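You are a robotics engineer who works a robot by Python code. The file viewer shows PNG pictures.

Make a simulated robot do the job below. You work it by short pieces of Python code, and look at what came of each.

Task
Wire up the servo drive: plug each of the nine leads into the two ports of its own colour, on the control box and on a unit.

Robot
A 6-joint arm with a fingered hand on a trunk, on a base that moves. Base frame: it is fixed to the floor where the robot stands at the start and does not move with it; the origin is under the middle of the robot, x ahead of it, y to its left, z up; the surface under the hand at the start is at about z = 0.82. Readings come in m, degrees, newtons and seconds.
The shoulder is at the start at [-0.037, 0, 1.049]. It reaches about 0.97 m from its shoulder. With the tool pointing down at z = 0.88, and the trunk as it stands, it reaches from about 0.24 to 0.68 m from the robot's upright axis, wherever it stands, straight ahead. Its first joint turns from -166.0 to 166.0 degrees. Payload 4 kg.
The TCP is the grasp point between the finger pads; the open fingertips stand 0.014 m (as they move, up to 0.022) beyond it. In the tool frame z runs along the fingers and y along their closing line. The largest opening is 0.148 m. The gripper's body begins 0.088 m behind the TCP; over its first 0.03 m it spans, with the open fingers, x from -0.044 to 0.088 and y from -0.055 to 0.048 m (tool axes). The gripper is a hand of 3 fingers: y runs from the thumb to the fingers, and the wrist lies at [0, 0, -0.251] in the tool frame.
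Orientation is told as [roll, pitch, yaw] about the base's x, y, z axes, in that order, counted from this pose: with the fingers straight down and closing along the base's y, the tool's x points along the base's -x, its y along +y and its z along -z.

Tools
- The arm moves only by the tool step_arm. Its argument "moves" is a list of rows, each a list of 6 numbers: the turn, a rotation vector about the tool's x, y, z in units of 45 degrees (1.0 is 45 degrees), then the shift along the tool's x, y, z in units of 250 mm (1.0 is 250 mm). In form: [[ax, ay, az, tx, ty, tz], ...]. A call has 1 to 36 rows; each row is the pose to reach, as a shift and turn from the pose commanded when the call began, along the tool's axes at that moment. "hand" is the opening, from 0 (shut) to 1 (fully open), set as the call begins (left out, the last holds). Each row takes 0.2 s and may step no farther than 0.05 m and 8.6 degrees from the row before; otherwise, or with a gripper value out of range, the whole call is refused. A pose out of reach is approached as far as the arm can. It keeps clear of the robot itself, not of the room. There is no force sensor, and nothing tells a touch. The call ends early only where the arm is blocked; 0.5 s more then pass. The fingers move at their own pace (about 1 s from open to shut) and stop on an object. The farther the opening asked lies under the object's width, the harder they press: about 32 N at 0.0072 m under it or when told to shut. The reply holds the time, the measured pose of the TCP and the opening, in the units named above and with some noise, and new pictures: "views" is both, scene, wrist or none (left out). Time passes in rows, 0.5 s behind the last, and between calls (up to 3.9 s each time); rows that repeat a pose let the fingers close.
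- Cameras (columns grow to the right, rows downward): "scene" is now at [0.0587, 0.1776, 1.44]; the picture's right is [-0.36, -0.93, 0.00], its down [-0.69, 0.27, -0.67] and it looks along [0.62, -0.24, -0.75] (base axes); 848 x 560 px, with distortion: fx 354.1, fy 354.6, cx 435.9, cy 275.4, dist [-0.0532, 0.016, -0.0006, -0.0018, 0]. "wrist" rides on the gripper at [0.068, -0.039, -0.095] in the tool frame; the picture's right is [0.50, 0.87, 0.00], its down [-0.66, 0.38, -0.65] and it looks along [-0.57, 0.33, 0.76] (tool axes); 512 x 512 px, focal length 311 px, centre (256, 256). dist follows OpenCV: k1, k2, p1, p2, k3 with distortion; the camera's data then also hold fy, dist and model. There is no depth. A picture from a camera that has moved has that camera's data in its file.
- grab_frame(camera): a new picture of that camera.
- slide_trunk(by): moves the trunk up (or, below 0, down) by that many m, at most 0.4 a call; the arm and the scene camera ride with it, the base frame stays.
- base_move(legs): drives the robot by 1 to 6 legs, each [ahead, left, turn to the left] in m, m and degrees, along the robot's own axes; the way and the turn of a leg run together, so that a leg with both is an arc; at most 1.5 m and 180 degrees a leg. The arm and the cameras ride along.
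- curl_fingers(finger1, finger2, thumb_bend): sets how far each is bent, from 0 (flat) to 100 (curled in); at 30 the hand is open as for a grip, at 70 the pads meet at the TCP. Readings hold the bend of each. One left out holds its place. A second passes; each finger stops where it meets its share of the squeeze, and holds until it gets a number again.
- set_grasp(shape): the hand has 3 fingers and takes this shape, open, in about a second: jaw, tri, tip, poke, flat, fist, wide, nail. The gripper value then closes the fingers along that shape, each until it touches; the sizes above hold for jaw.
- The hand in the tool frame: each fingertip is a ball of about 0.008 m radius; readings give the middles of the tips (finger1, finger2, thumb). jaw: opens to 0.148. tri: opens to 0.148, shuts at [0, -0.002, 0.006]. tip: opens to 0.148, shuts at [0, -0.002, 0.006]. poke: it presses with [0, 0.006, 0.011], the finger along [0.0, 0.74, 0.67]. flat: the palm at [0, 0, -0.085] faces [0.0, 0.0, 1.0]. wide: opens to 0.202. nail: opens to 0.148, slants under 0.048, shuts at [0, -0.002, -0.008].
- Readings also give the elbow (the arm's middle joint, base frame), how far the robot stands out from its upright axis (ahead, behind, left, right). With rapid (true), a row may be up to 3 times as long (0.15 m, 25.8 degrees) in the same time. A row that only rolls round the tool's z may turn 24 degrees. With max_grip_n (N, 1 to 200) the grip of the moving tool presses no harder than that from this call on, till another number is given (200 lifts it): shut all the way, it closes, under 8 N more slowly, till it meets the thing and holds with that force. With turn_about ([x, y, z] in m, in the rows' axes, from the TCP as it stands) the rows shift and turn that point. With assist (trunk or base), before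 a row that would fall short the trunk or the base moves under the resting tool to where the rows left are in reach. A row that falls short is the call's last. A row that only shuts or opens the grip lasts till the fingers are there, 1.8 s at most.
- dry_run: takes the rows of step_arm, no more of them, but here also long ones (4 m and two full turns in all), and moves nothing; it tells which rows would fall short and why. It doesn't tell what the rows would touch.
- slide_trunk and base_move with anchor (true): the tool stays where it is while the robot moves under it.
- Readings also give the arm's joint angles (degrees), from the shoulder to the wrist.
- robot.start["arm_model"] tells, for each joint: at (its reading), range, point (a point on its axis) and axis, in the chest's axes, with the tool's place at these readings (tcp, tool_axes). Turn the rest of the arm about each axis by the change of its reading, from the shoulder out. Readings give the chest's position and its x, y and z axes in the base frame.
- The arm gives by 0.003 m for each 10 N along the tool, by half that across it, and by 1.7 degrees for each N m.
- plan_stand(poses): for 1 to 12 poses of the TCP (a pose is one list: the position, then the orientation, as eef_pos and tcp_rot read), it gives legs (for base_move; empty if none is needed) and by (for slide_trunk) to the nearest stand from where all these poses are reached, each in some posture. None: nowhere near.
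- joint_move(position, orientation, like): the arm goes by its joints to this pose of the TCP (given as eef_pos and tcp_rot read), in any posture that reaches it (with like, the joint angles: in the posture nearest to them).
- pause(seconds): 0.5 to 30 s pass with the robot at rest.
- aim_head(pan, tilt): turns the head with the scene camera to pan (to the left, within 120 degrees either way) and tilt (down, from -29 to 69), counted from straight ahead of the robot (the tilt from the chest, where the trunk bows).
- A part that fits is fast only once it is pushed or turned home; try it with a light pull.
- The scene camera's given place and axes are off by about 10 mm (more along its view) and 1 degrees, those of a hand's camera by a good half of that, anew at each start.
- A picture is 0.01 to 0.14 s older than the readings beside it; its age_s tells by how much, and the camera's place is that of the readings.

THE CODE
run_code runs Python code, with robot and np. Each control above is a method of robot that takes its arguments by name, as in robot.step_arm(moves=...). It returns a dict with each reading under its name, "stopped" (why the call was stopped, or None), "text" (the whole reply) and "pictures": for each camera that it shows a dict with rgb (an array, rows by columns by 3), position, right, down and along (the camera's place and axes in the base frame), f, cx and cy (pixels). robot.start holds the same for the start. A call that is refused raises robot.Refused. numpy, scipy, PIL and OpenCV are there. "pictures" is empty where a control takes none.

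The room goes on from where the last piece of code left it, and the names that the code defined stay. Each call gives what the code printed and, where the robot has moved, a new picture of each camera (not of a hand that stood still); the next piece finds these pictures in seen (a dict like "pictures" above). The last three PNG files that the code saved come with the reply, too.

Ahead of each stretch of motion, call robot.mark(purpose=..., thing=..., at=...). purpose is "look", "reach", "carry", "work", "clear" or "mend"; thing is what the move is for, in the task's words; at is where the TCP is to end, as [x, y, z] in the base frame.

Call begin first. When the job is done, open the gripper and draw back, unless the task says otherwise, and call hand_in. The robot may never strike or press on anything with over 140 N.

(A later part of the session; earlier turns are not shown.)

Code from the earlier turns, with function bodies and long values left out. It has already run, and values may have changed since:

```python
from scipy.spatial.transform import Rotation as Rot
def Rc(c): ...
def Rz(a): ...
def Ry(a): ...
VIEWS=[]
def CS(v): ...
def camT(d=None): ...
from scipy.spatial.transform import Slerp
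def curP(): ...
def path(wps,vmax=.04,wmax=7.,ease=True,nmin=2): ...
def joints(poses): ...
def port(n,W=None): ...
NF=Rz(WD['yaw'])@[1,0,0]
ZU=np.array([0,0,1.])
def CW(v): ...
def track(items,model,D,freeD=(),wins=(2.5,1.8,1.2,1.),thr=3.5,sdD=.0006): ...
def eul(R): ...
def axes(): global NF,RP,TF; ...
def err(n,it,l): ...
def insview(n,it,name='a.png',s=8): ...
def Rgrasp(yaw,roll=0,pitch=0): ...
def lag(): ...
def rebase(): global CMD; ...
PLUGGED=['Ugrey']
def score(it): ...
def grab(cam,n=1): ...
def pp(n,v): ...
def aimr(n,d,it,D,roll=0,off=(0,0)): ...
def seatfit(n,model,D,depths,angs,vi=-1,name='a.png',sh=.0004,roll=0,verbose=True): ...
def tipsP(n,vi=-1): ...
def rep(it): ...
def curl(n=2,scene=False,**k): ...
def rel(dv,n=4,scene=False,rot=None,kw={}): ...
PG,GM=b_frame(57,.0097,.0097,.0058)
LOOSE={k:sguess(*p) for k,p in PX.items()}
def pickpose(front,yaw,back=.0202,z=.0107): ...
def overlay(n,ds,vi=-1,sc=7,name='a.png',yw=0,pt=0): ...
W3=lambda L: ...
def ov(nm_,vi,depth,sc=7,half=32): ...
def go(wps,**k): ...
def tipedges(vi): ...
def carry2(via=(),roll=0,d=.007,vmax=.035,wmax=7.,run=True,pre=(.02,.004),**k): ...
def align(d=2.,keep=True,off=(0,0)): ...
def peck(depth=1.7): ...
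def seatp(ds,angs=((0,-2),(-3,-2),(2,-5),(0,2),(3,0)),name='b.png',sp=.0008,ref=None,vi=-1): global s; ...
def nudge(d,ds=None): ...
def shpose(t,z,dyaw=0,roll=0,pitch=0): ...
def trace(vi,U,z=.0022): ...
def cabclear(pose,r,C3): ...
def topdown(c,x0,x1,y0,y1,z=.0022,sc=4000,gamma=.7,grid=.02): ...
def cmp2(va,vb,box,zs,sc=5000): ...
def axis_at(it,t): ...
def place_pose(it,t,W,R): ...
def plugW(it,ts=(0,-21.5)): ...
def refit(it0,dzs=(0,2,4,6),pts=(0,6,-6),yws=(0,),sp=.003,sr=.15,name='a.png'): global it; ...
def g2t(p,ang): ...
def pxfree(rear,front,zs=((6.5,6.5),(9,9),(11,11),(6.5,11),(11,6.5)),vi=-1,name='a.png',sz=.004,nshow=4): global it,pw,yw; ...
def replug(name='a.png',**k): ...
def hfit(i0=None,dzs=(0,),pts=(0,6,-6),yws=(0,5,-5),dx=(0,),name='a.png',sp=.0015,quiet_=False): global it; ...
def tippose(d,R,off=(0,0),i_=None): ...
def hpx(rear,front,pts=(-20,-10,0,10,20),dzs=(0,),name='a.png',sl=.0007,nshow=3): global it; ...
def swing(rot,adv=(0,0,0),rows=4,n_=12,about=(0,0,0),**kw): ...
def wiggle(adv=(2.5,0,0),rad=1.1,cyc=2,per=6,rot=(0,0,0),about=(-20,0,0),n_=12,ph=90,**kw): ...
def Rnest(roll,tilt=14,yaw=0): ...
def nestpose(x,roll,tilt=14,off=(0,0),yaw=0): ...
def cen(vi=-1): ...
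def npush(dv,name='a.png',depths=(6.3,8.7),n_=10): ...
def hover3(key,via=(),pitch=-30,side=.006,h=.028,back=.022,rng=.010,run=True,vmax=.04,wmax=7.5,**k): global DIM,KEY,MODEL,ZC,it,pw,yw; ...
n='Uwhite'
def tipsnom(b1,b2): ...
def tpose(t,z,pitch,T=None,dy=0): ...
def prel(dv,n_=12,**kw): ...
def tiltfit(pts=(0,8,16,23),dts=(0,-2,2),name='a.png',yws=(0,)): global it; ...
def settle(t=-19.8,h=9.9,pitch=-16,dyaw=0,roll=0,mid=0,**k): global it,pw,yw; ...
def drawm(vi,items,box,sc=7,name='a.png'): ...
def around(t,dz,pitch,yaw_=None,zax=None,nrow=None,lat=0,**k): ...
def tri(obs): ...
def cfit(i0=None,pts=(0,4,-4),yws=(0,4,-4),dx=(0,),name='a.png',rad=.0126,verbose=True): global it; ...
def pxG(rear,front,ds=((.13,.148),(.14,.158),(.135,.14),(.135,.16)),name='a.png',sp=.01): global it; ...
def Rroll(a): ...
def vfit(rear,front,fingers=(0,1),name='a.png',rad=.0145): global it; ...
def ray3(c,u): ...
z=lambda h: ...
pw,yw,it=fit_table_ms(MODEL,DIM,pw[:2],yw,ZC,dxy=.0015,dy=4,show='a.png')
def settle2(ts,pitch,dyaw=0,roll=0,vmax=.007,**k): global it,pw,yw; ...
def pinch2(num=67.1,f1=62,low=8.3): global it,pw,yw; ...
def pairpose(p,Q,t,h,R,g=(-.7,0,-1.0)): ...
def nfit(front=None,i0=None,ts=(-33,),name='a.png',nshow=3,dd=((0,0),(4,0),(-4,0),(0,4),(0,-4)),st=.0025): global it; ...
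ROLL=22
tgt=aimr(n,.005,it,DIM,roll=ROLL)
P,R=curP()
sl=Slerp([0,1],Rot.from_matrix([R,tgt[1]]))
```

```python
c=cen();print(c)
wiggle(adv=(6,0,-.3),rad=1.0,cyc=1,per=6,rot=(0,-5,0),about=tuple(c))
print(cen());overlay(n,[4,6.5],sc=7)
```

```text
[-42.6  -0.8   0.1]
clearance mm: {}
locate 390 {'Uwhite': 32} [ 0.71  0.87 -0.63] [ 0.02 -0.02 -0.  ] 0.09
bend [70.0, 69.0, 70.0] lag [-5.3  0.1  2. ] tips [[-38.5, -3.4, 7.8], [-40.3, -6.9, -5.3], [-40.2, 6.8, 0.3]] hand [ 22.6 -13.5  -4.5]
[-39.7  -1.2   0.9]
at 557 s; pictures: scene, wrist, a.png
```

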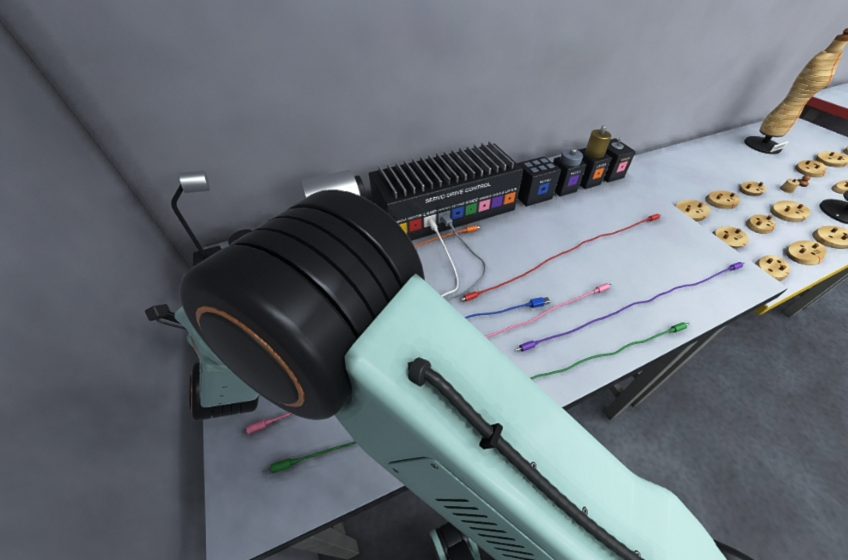

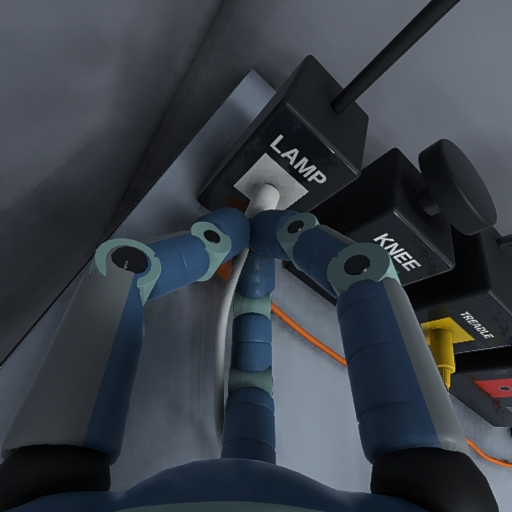

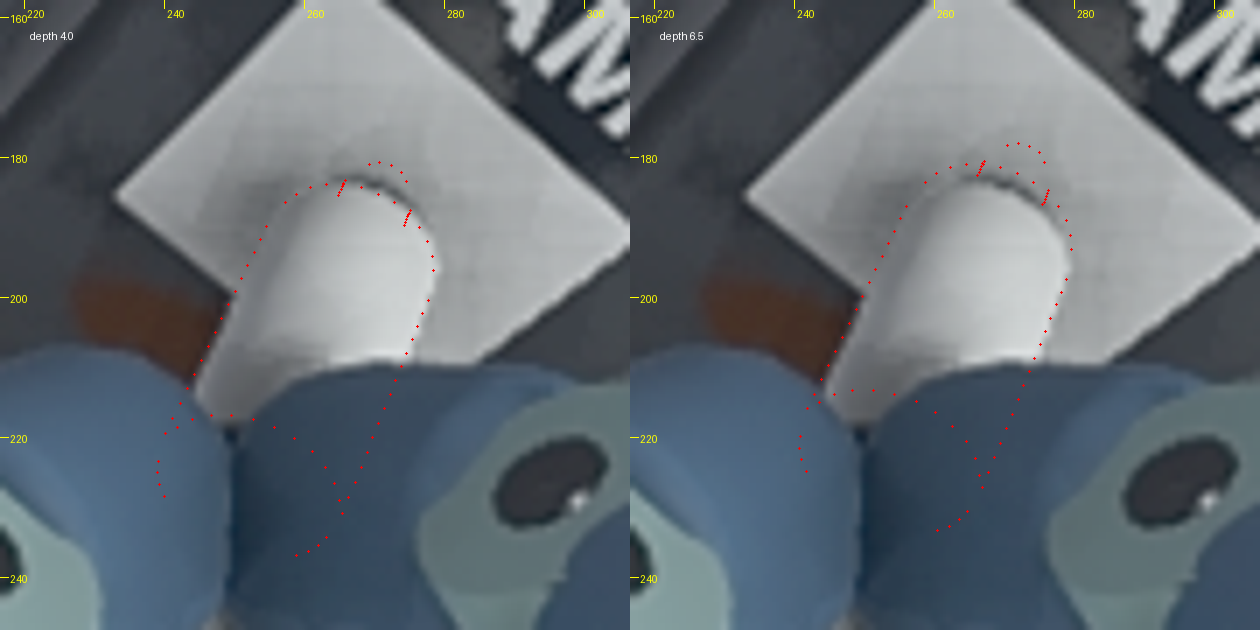

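```python
c=cen()
wiggle(adv=(7,1.0,-1.0),rad=1.8,cyc=2,per=6,rot=(0,-2,0),about=tuple(c))
print(cen());overlay(n,[7.2,8.7],sc=7)
```

```text
clearance mm: {}
locate 391 {'Uwhite': 28} [0.13 0.2  0.58] [ 0.01  0.01 -0.  ] 0.06
bend [71.0, 68.0, 68.0] lag [-0.4 -0.5  1.2] tips [[-27.1, -4.5, 6.9], [-28.6, -8.5, -9.6], [-30.2, 7.3, -0.4]] hand [ 22.8 -15.7  -4.7]
[-28.6  -1.9  -1. ]
at 561 s; pictures: scene, wrist, a.png
```

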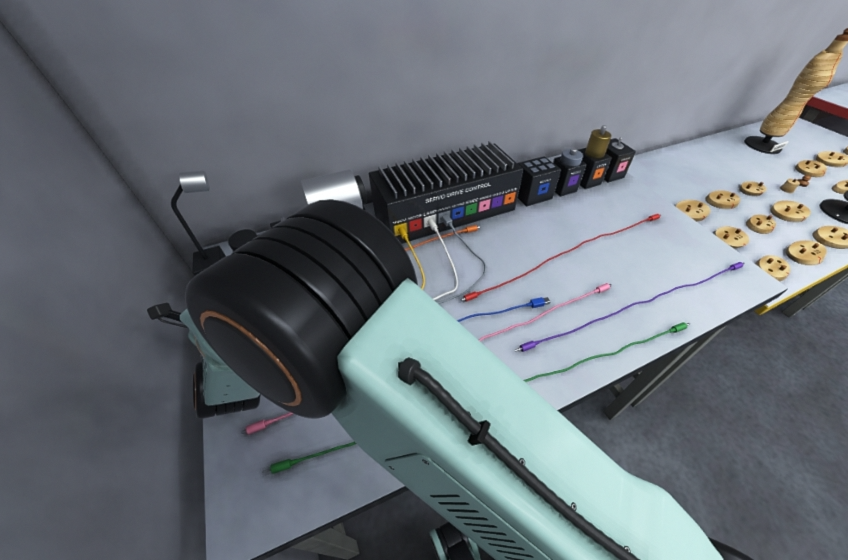

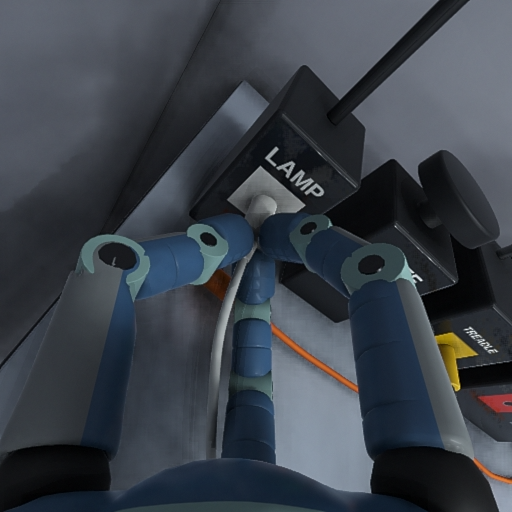

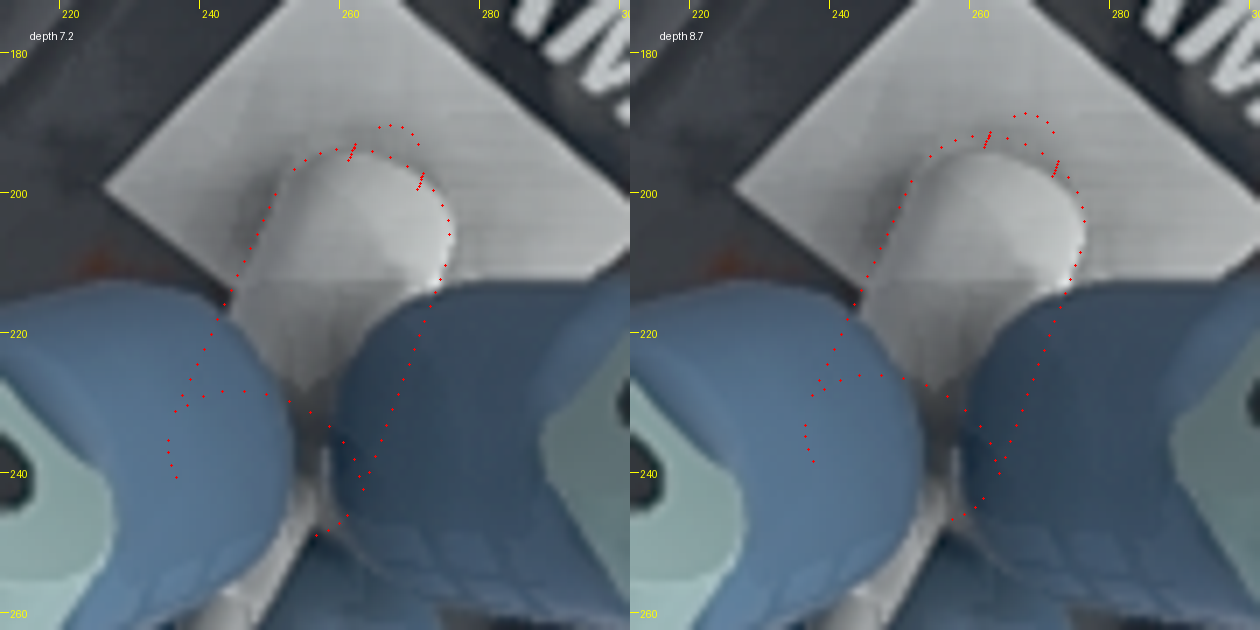

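```python
curl(finger1=63,finger2=66.2,thumb_bend=65.3,n=12)
s=seatfit(n,MODEL,DIM,[6.5,7.5,8.7],[(0,0)],sh=.0005,name='b.png');overlay(n,[7.5,8.7],sc=7)
```

```text
locate 392 {'Ugreen': 9, 'Uwhite': 23} [0.23 0.22 0.44] [ 0.01 -0.    0.01] 0.05
bend [63.0, 66.0, 64.0] tips [[13.7, -0.1, 21.5], [-1.8, -13.4, -1.0], [-3.0, 14.4, -3.0]] lag [ 0.1 -0.9  0.9]
score 46 med 0.15 depth 7.8 ang [-0.1 -3.5  2.1] rear [-27.2  -1.   -1.5] hole [-0.   0.2]
score 46 med 0.15 depth 7.8 ang [-0.1 -3.6  2.1] rear [-27.2  -1.   -1.5] hole [-0.   0.2]
score 46 med 0.15 depth 7.8 ang [-0.1 -3.6  2.1] rear [-27.2  -1.   -1.5] hole [-0.   0.2]
tips [[-21.5, -7.8, 18.0], [-29.7, -10.7, -11.1], [-31.1, 16.0, -2.8]]
at 562 s; pictures: scene, wrist, b.png, a.png
```

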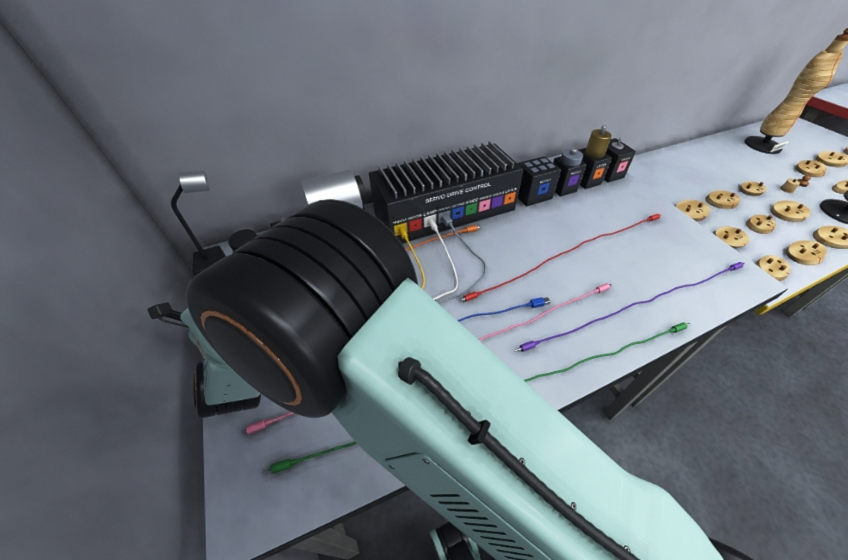

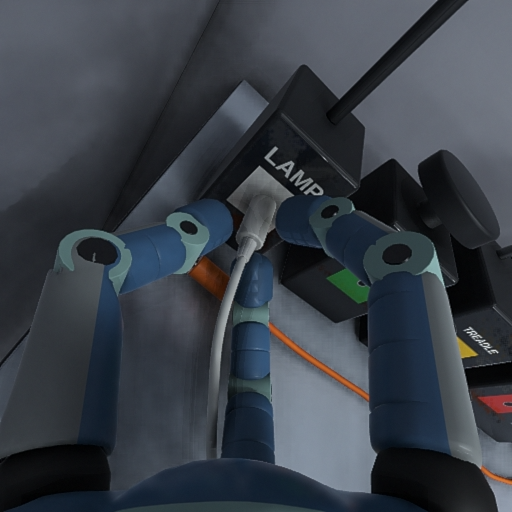

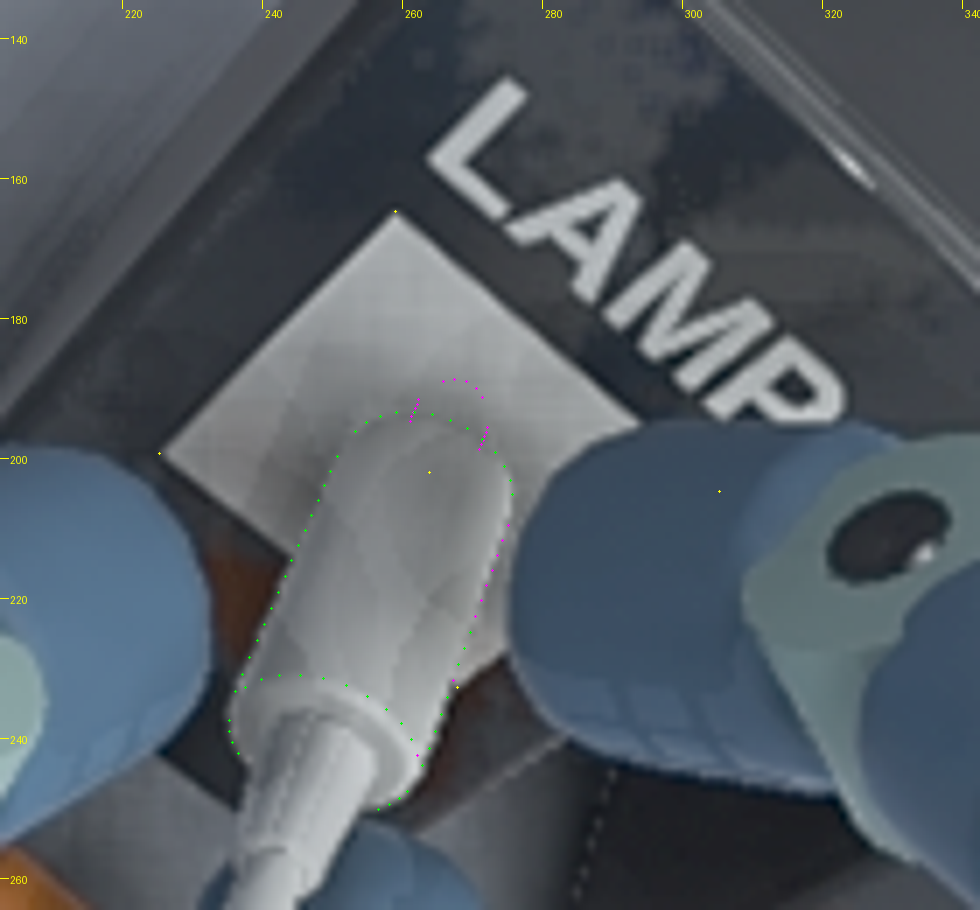

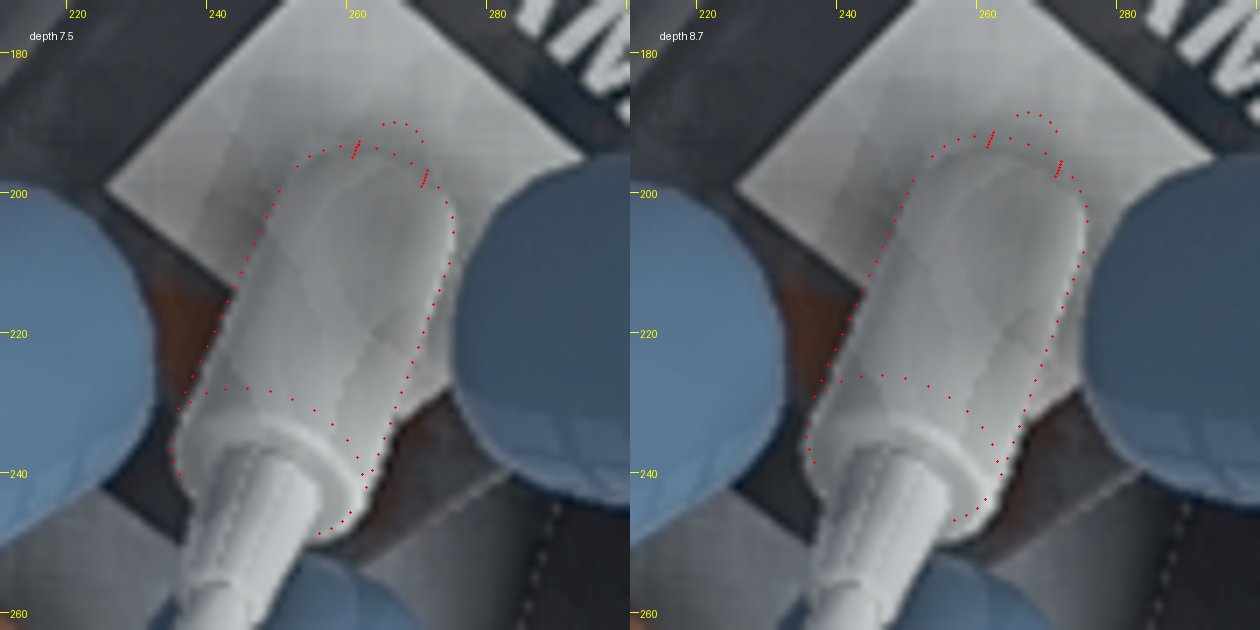

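```python
rebase();g=nestpose(-38.5,22,15,off=(-.3,-.5));print(eul(RP.T@g[1]@GM.T))
go([g],vmax=.006,n=2,scene=False,usecmd=False,allow=.002)
curl(finger1=70.5,finger2=70.8,thumb_bend=70.8,n=8);print(cen(),tipsP(n).tolist());overlay(n,[7.7,8.7],sc=7)
```

```text
[ 22.1 -15.7 -12.2]
clearance mm: {'wall': (6.8, 'cam', 3), 'table': (8.7, 'f2pip', 0)}
4 rows; q min [-45.  44.  94.  41. -58.  50.] max [-42.  46.  96.  52. -54.  56.] err 0.0
locate 393 {'Uwhite': 31} [ 0.89 -0.43  0.04] [0.01 0.01 0.  ] 0.06
miss mm [-0.3  0.3 -0.1] deg [-0.2  0.   0.1] lag [-0.3  0.3 -0.1] bend [63.0, 66.0, 65.0] tips [[13.7, -0.1, 21.5], [-1.8, -13.4, -1.0], [-3.0, 14.4, -3.0]]
locate 394 {'Ugreen': 3, 'Uwhite': 32} [ 0.95 -0.4  -0.01] [ 0.02  0.01 -0.  ] 0.06
bend [70.0, 68.0, 70.0] tips [[5.9, -0.9, 12.0], [0.9, -9.4, -0.4], [0.8, 7.1, 0.7]] lag [-0.4  0.6 -0.2]
[-39.3  -1.2  -1. ] [[-38.7, -4.2, 7.1], [-40.1, -7.2, -8.4], [-39.0, 7.8, -1.6]]
at 564 s; pictures: scene, wrist, a.png
```

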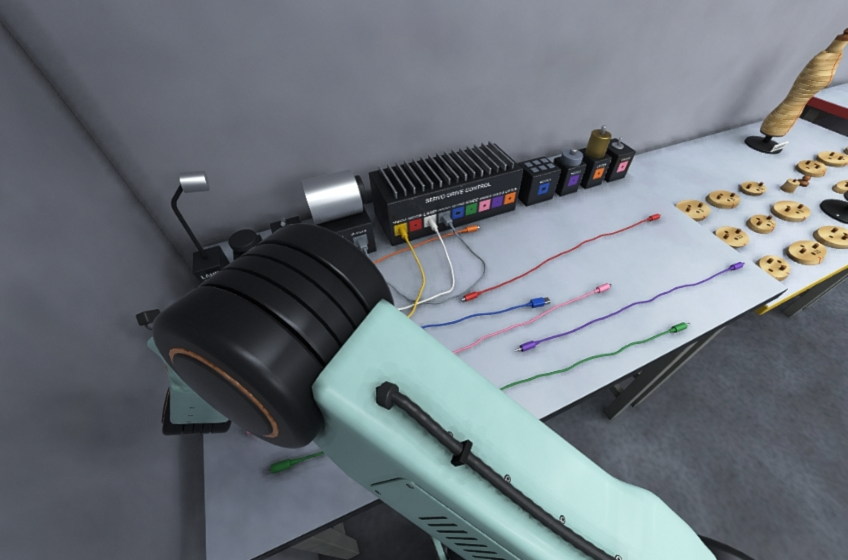

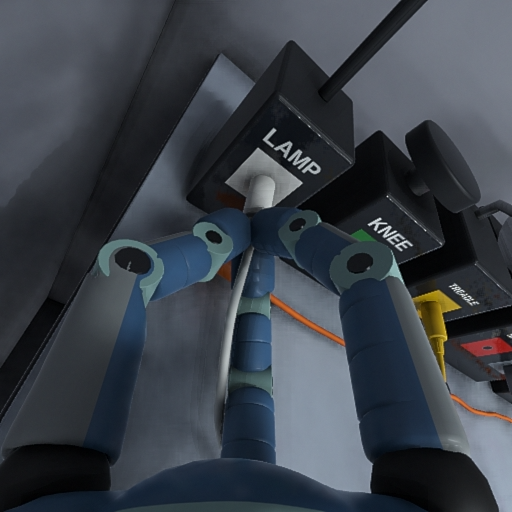

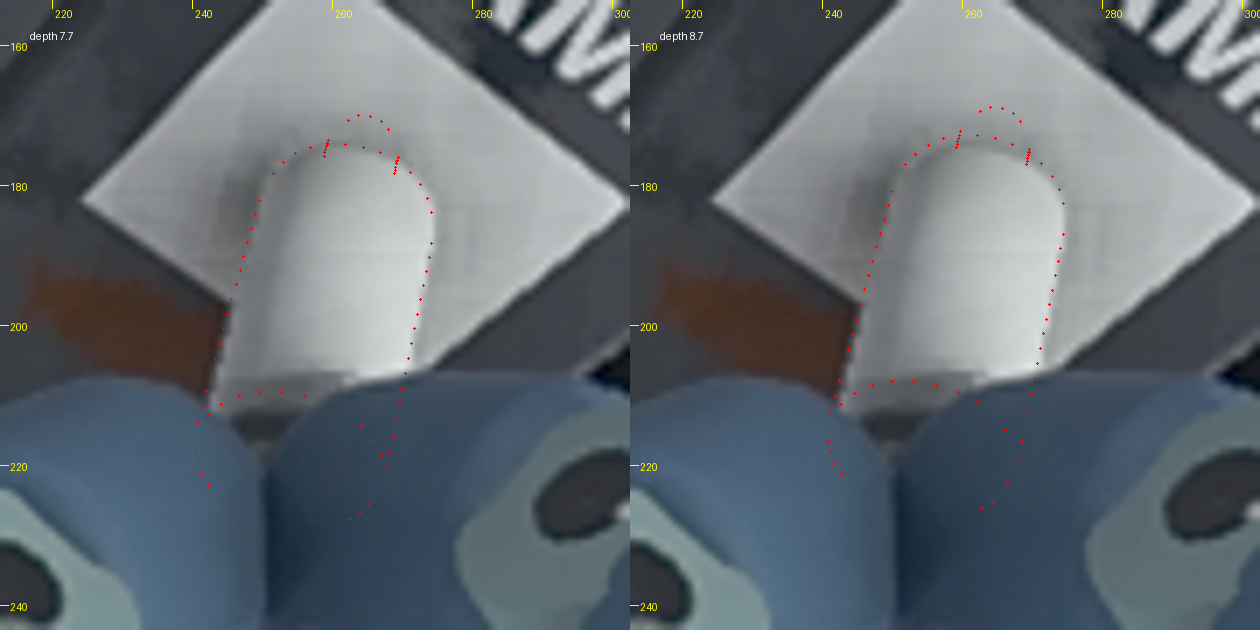

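```python
def circ(x0,x1,rad,cyc=2,per=6,off=(0,0),ph=90):
    N=cyc*per;return [(x0+(x1-x0)*k/(N-1),off[0]+rad*np.cos(np.radians(ph)+2*np.pi*k/per),off[1]+rad*np.sin(np.radians(ph)+2*np.pi*k/per)) for k in range(N)]+[(x1,off[0],off[1])]
rebase();robot.mark(purpose='work',thing='white lead plug into LAMP port',at=[float(x) for x in pp(n,(-31,0,-4))])
o=(1.1,.9)
npush([(4,.6,.5),(8.5,*o),(12,*o)]+circ(13,16,2.0,off=o),depths=(7.7,8.7))
```

```text
locate 395 {'Uwhite': 32} [ 0.78 -0.67 -0.16] [0.01 0.01 0.01] 0.06
moved [8.4  0.99 4.79] asked [16.   1.1  0.9] lag [-7.6 -0.1  3.9] tips [[1.6, 0.2, 7.0], [-0.4, -9.4, -4.0], [-0.2, 7.2, 1.1]]
tips [[-32.6, 0.2, 6.6], [-31.8, -4.8, -7.2], [-31.8, 9.0, 3.4]] centre [-32.1   1.5   0.9]
at 568 s; pictures: scene, wrist, a.png
```

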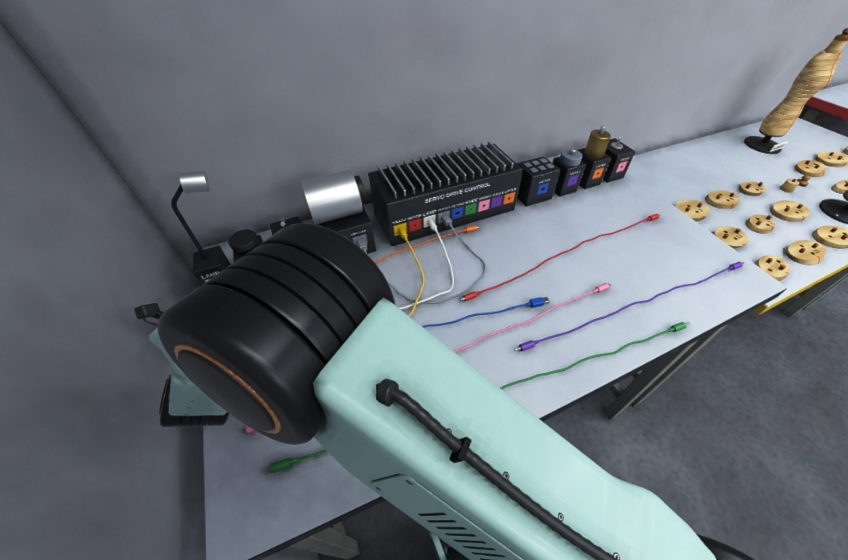

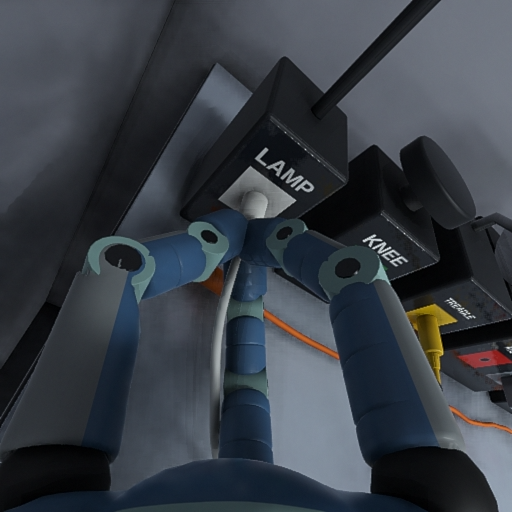

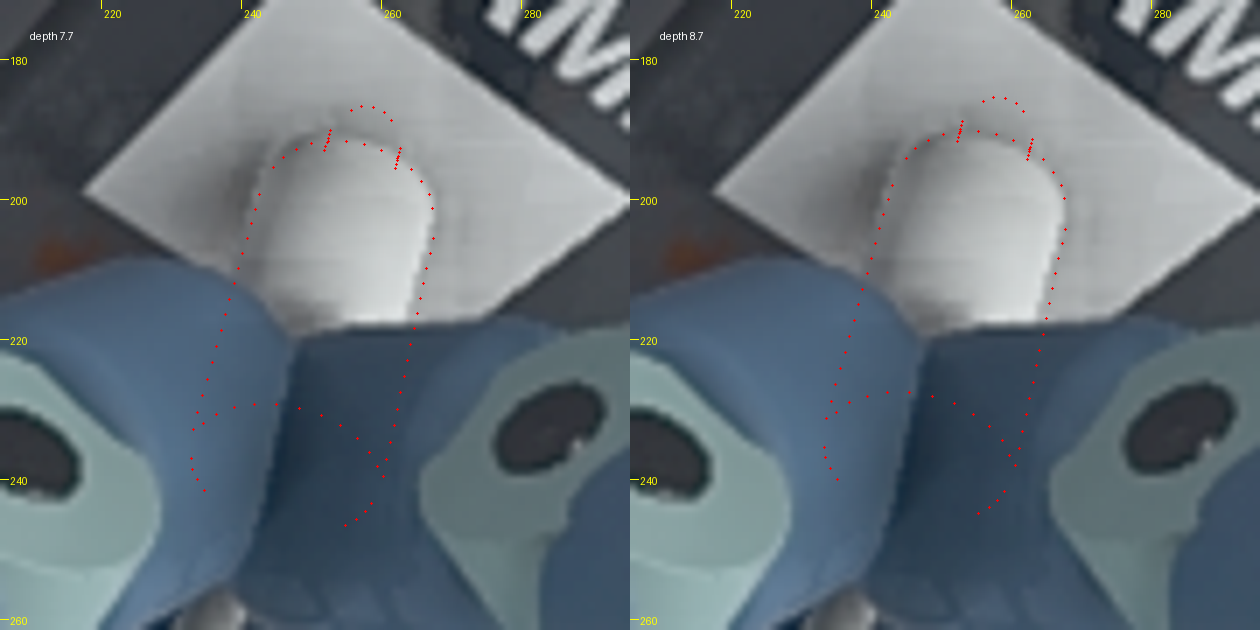

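```python
def easeoff(extra=1.0):
    l=lag();rel([(l[0]*.5,0,0),(l[0]-extra,0,0)],n=2)
    curl(finger1=62.5,finger2=66,thumb_bend=65.3,n=14)
    L=DIM['l']*1000;s=seatfit(n,MODEL,DIM,[L-2,L-1,L],[(0,0)],sh=.0005,name='b.png');overlay(n,[L-1,L],sc=7);return s
s=easeoff()
```

```text
locate 396 {'Uwhite': 25} [0.39 0.19 0.28] [0.01 0.   0.  ] 0.05
moved [-2.82 -0.74 -4.28] asked [-8.6  0.   0. ] lag [-1.8 -0.9 -0.4] tips [[9.3, 1.6, 13.5], [2.3, -8.0, 2.8], [0.2, 9.9, -2.3]]
locate 397 {'Ugreen': 12, 'Uwhite': 25} [0.23 0.   0.05] [ 0.   -0.01  0.02] 0.05
bend [62.0, 66.0, 65.0] tips [[15.5, -0.2, 22.8], [-0.9, -13.3, -1.3], [-2.0, 15.5, -3.8]] lag [ 0.2 -0.9 -0.1]
score 36 med 0.34 depth 8.6 ang [-0.1 -4.2  1.7] rear [-26.4  -0.5  -1.5] hole [0.2 0.4]
score 35 med 0.35 depth 8.6 ang [-0.  -2.2  1.5] rear [-26.5  -0.4  -0.7] hole [0.3 0.3]
score 33 med 0.27 depth 10.1 ang [-0.  -2.   0.6] rear [-25.   -0.2  -0.9] hole [0.1 0. ]
tips [[-25.4, -8.6, 20.4], [-34.4, -10.0, -10.3], [-31.8, 17.8, -2.6]]
at 570 s; pictures: scene, wrist, b.png, a.png
```

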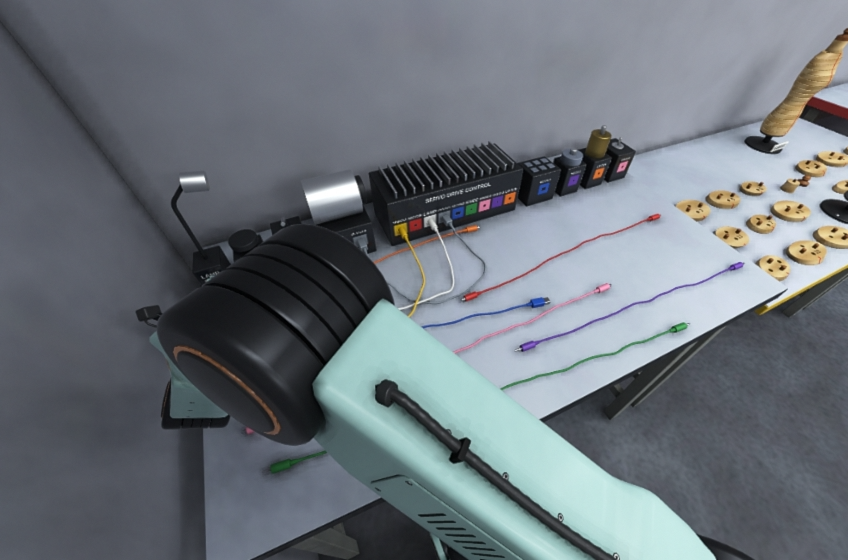

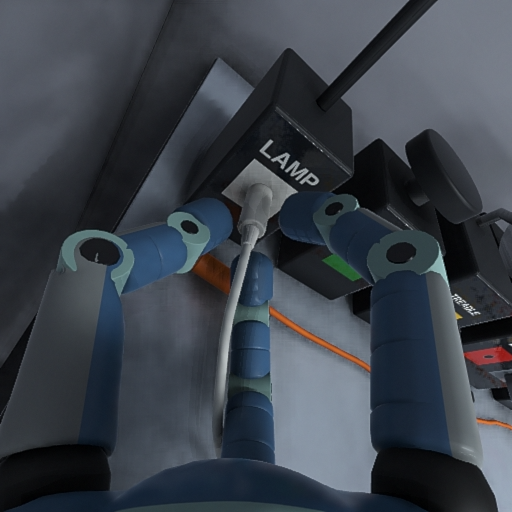

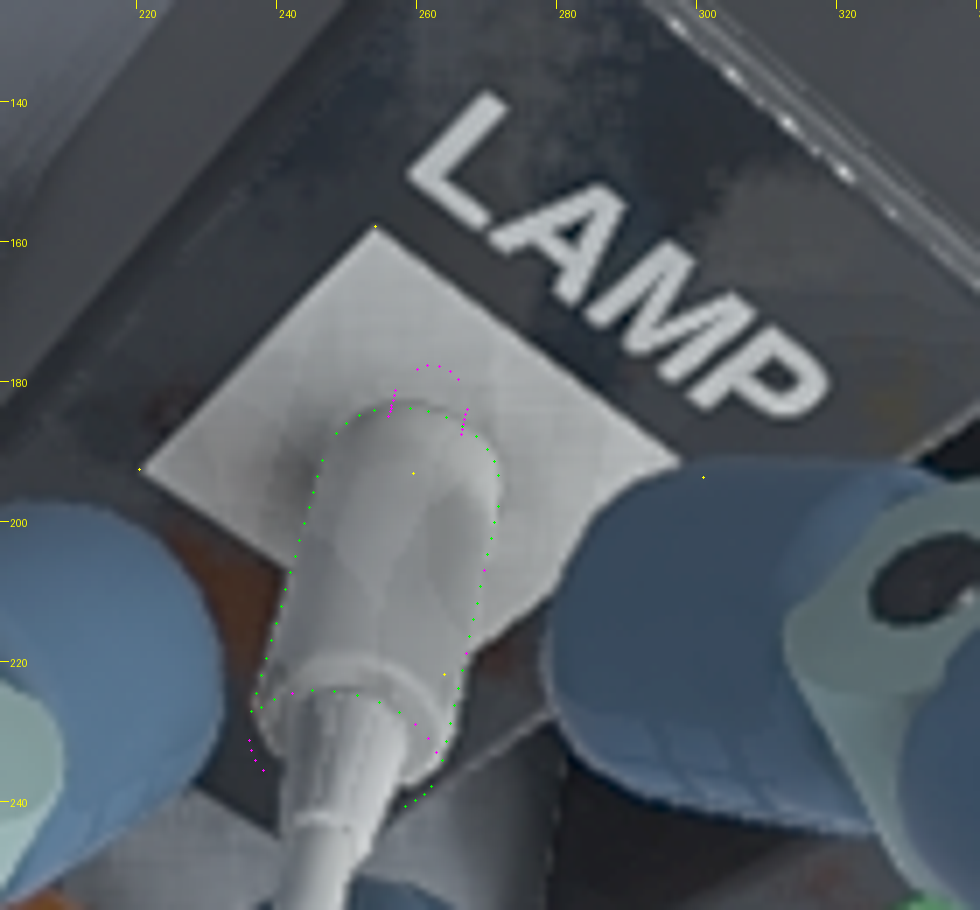

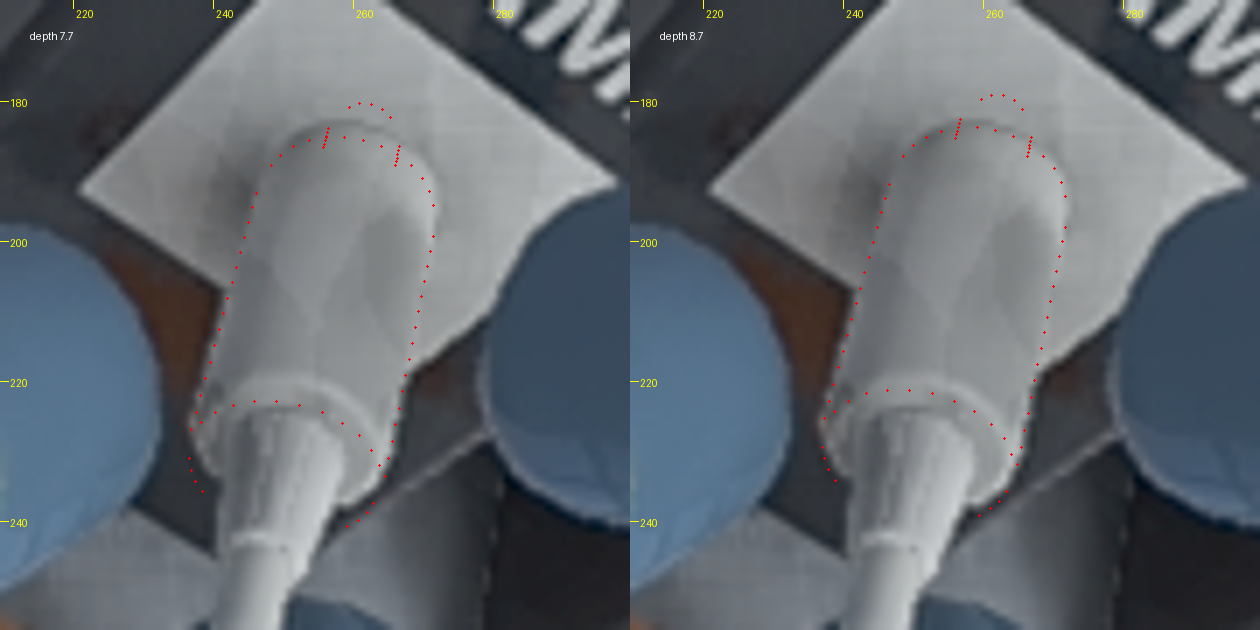

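```python
PLUGGED.append('Uwhite');HOME={'Uwhite':397}
VIEWS[-1]['s']=grab('scene',8)
topdown(CS(VIEWS[-1]),.36,.86,-.62,.30,z=.003,sc=1700,grid=.05).save('a.png')
print({k:port(k).round(4).tolist() for k in ['Cyellow','Cred','Cwhite','Cgrey','Cblue','Cgreen','Cpink','Cpurple','Corange','Ured','Ugrey','Uyellow']})
```

```text
{'Cyellow': [0.8185, 0.1025, 0.8661], 'Cred': [0.8201, 0.0674, 0.8661], 'Cwhite': [0.8218, 0.0324, 0.8661], 'Cgrey': [0.8234, -0.0026, 0.8661], 'Cblue': [0.8251, -0.0377, 0.8661], 'Cgreen': [0.8267, -0.0727, 0.8661], 'Cpink': [0.8283, -0.1077, 0.8661], 'Cpurple': [0.83, -0.1429, 0.8661], 'Corange': [0.8316, -0.1779, 0.8661], 'Ured': [0.812, 0.2411, 0.8661], 'Ugrey': [0.8142, 0.1932, 0.8661], 'Uyellow': [0.808, 0.3273, 0.8661]}
at 570 s; pictures: a.png
```

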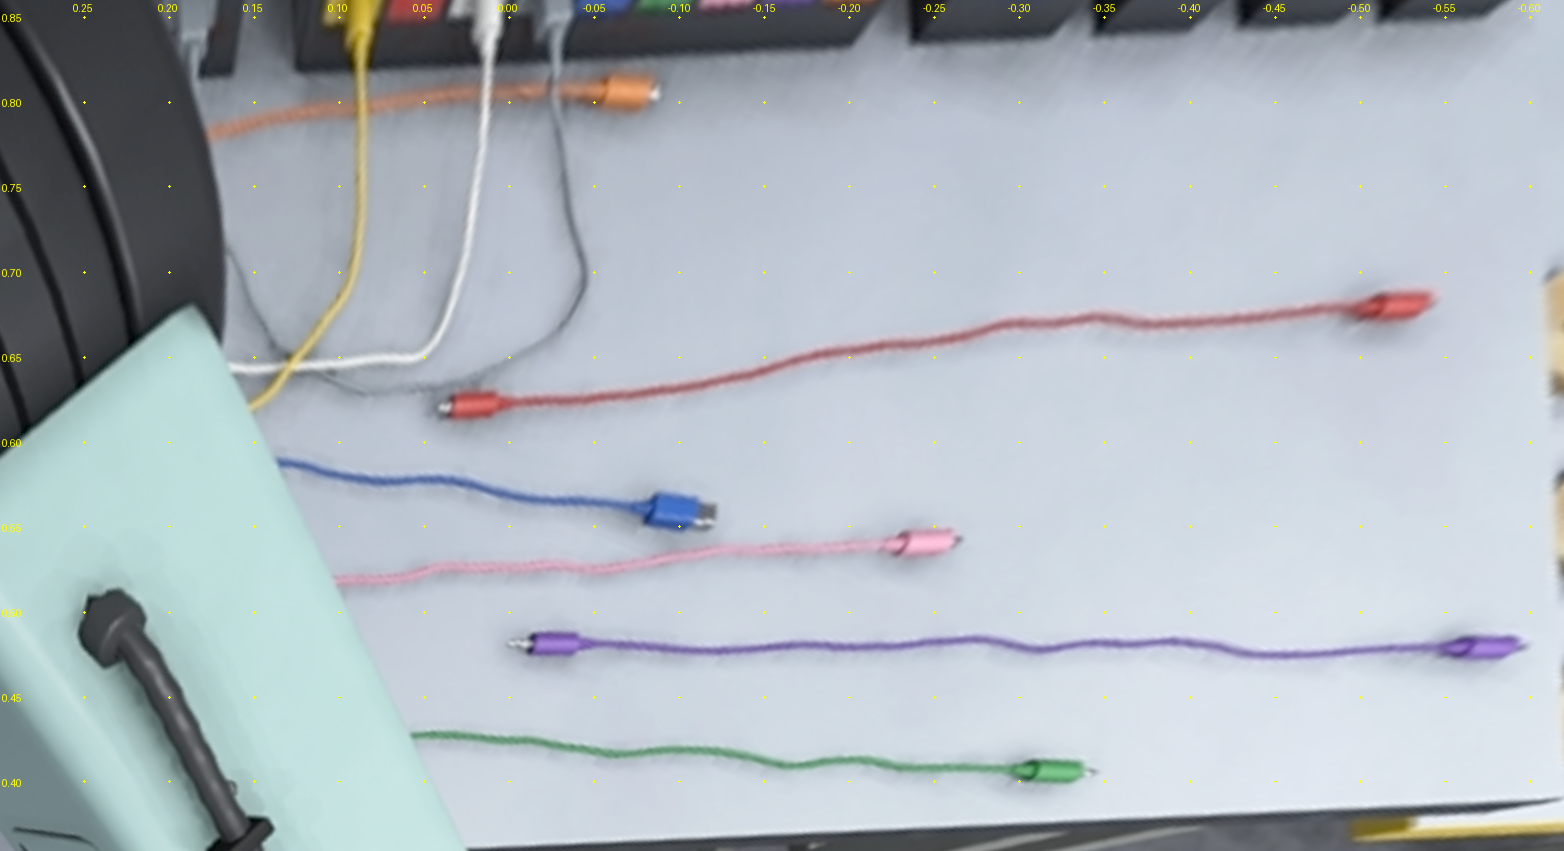

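```python
LOOSE['redL']=(np.array([.619,.036]),93.)
def leave2(side=0):
    P,R=curP();f=lambda d:(P+RP@np.array(d)/1000,R)
    return [f((-3,-3*side,8)),f((-9,-6*side,24)),f((-28,-22*side,52))]
rebase();via=leave2(1)+[(np.array([.70,.33,.945]),Rgrasp(22,8,-2)),(np.array([.645,.12,.93]),Rgrasp(66,0,-6))]
hover3('redL',via,pitch=-8,side=.003,h=.030,back=.030,run=False,vmax=.045,wmax=7.5)
ps=path(via+[(pickpose(*LOOSE['redL'],.03,.03)[0],Rgrasp(93,0,-8))]);print(joints(ps)[0].round(0)[::2])
```

```text
clearance mm: {'wall': (8.8, 'cam', 0), 'Uwhite': (3.1, 'f2tip', 0)}
19 rows; q min [ -45.    8.   90. -135.  -83.   48.] max [ 29.  44. 124.  53. -18. 113.] err 0.0
[[ -45.   45.   94.   52.  -57.   49.]
 [ -45.   35.  104.   52.  -56.   49.]
 [ -38.   23.  115.   39.  -42.   48.]
 [ -29.   14.  120.   19.  -26.   53.]
 [ -17.    9.  123.  -33.  -20.   88.]
 [  -3.    8.  124.  -76.  -33.  111.]
 [  10.   11.  120.  -98.  -49.  112.]
 [  20.   16.  111. -114.  -63.  109.]
 [  26.   26.  100. -125.  -74.  102.]
 [  28.   35.   91. -134.  -81.   96.]]
at 570 s; pictures: none, as the robot has not moved
```

```python
robot.mark(purpose='clear',thing='white lead plug',at=[float(x) for x in via[2][0]])
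curl(finger1=62,finger2=64.7,thumb_bend=64.7)
hover3('redL',via,pitch=-8,side=.003,h=.030,back=.030,vmax=.045,wmax=7.5);rep(it)
topdown(CW(VIEWS[-1]),.55,.72,-.10,.10,z=.0022,sc=5000).save('b.png')
```

```text
locate 398 {'Ugreen': 12, 'Uwhite': 25} [0.2  0.04 0.05] [ 0.   -0.01  0.02] 0.05
bend [62.0, 64.0, 64.0] tips [[15.5, -0.2, 22.8], [-2.4, -16.7, -3.0], [-2.4, 16.3, -4.5]] lag [ 0.1  0.  -0. ]
clearance mm: {'wall': (8.8, 'cam', 0), 'Uwhite': (4.5, 'thtip', 0)}
19 rows; q min [ -45.    8.   90. -135.  -83.   48.] max [ 29.  44. 124.  53. -18. 113.] err 0.0
locate 399 {} [0. 0. 0.] [0. 0. 0.] None
miss mm [-2.9  0.8 -1.5] deg [ 0.4 -0.2 -0.1] lag [-2.9  0.8 -1.5] bend [62.0, 64.0, 64.0] tips [[15.5, -0.2, 22.8], [-2.4, -16.7, -3.0], [-2.4, 16.3, -4.5]]
found [0.6198 0.0365 0.8275] 94.4 off guess [0.8 0.5] 1.4 scores [50, 50, 50, 50, 49] med 0.14
399 G [ 32.2  -6.5 -18. ] [ 0.  -7.6  1.5] n 63 sc 50 med 0.14 f1,f2,th in plug [[-11.0, 6.8, 42.6], [-32.6, -9.2, 19.5], [-31.9, 23.8, 17.9]]
at 575 s; pictures: scene, wrist, a.png, b.png
```

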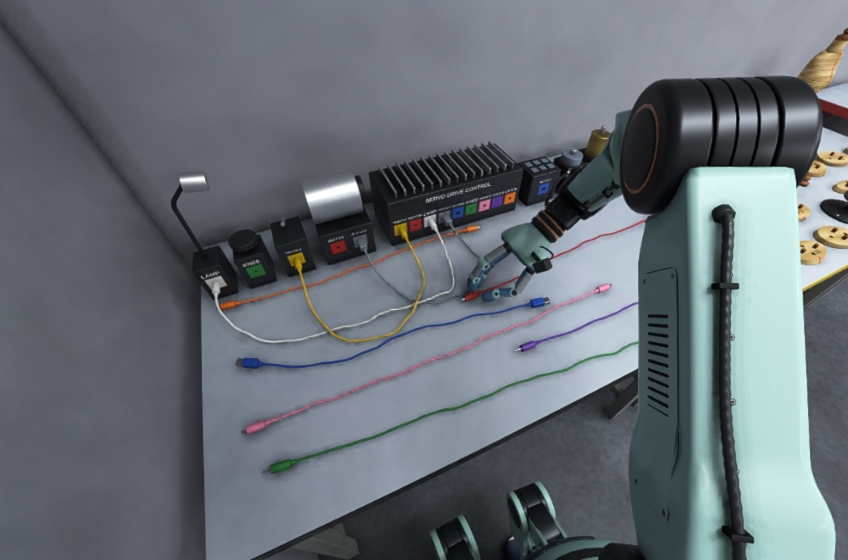

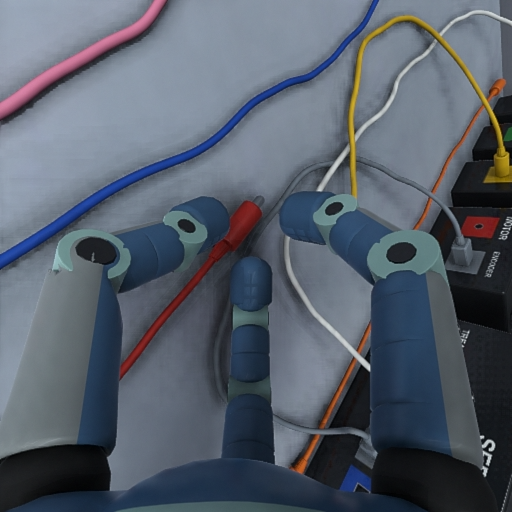

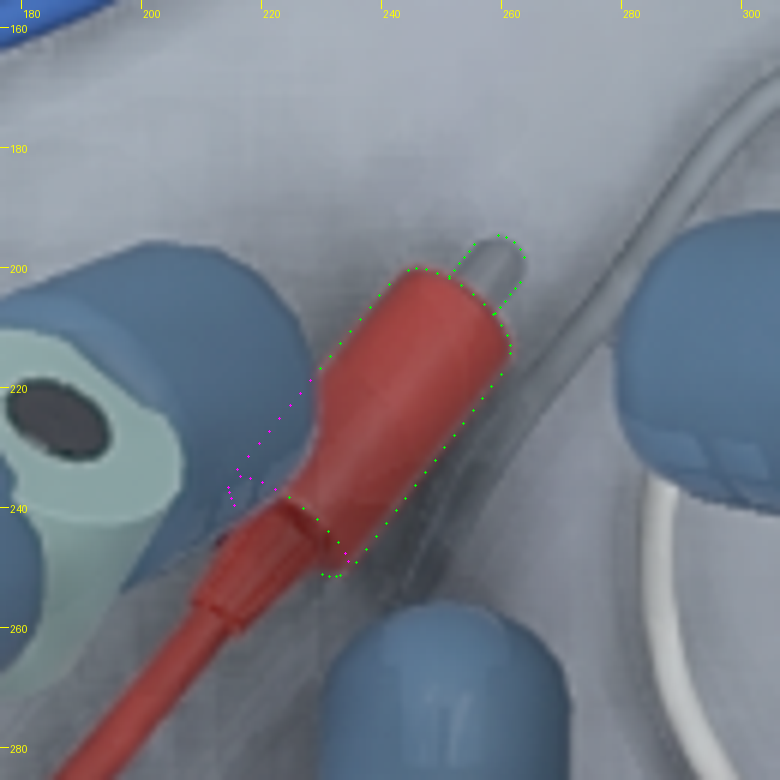

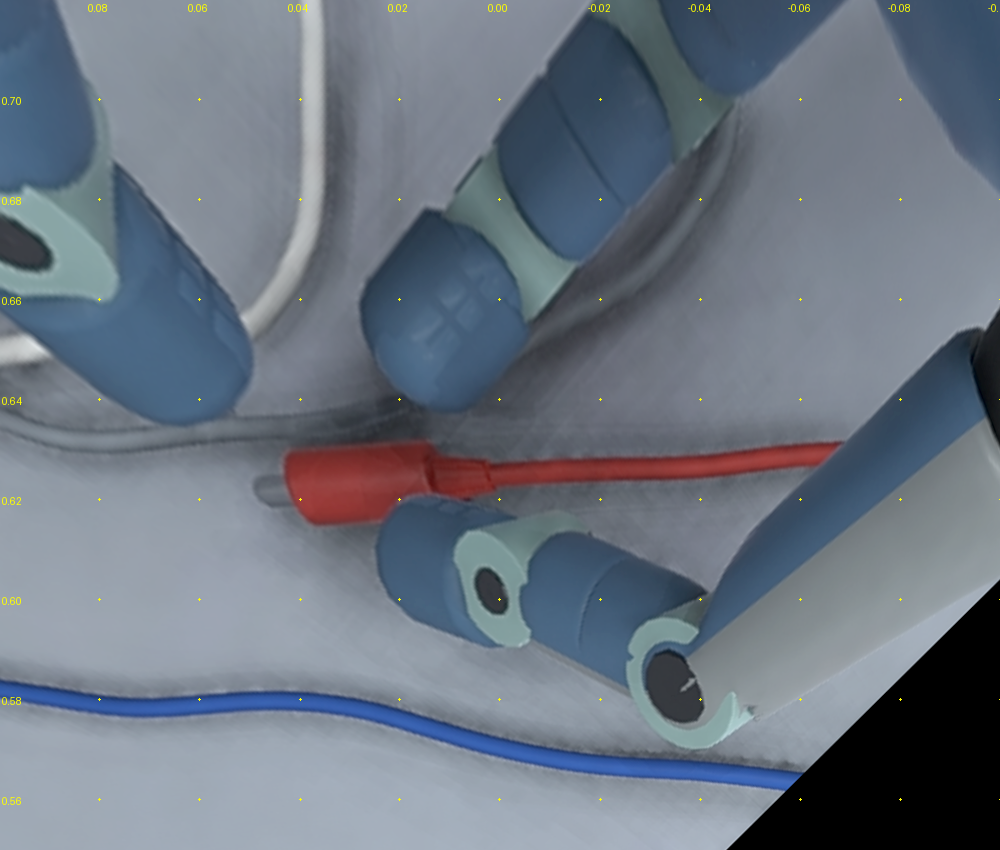

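```python
settle2([(-42,17),(-43,9.3),(-32,8.8),(-19.8,8.8)],-8,vmax=.008)
topdown(CW(VIEWS[-1]),.57,.70,-.06,.08,z=.0022,sc=6000).save('b.png')
```

```text
clearance mm: {'table': (0.1, 'thtip', 5)}
9 rows; q min [  27.   36.   87. -136.  -82.   94.] max [  29.   39.   90. -135.  -80.   94.] err 0.0
locate 400 {} [0. 0. 0.] [0. 0. 0.] None
miss mm [1.3 0.3 1.9] deg [-0.1  0.1 -0. ] lag [1.3 0.3 1.9] bend [62.0, 64.0, 64.0] tips [[15.5, -0.2, 22.8], [-2.4, -16.7, -3.0], [-2.4, 17.1, -5.0]]
on table [0.6209 0.0378 0.8275] 93.2 scores [51, 51, 33, 51, 32, 45, 51] sd [0.11 0.12] 0.4
400 G [18.8  0.1 -5.1] [ 0.  -8.  -1.2] n 65 sc 51 med 0.23 f1,f2,th in plug [[0.6, -0.3, 28.0], [-20.4, -17.2, 4.9], [-21.4, 16.6, 3.0]]
heights [34.5 11.4  9.5]
at 578 s; pictures: scene, wrist, a.png, b.png
```

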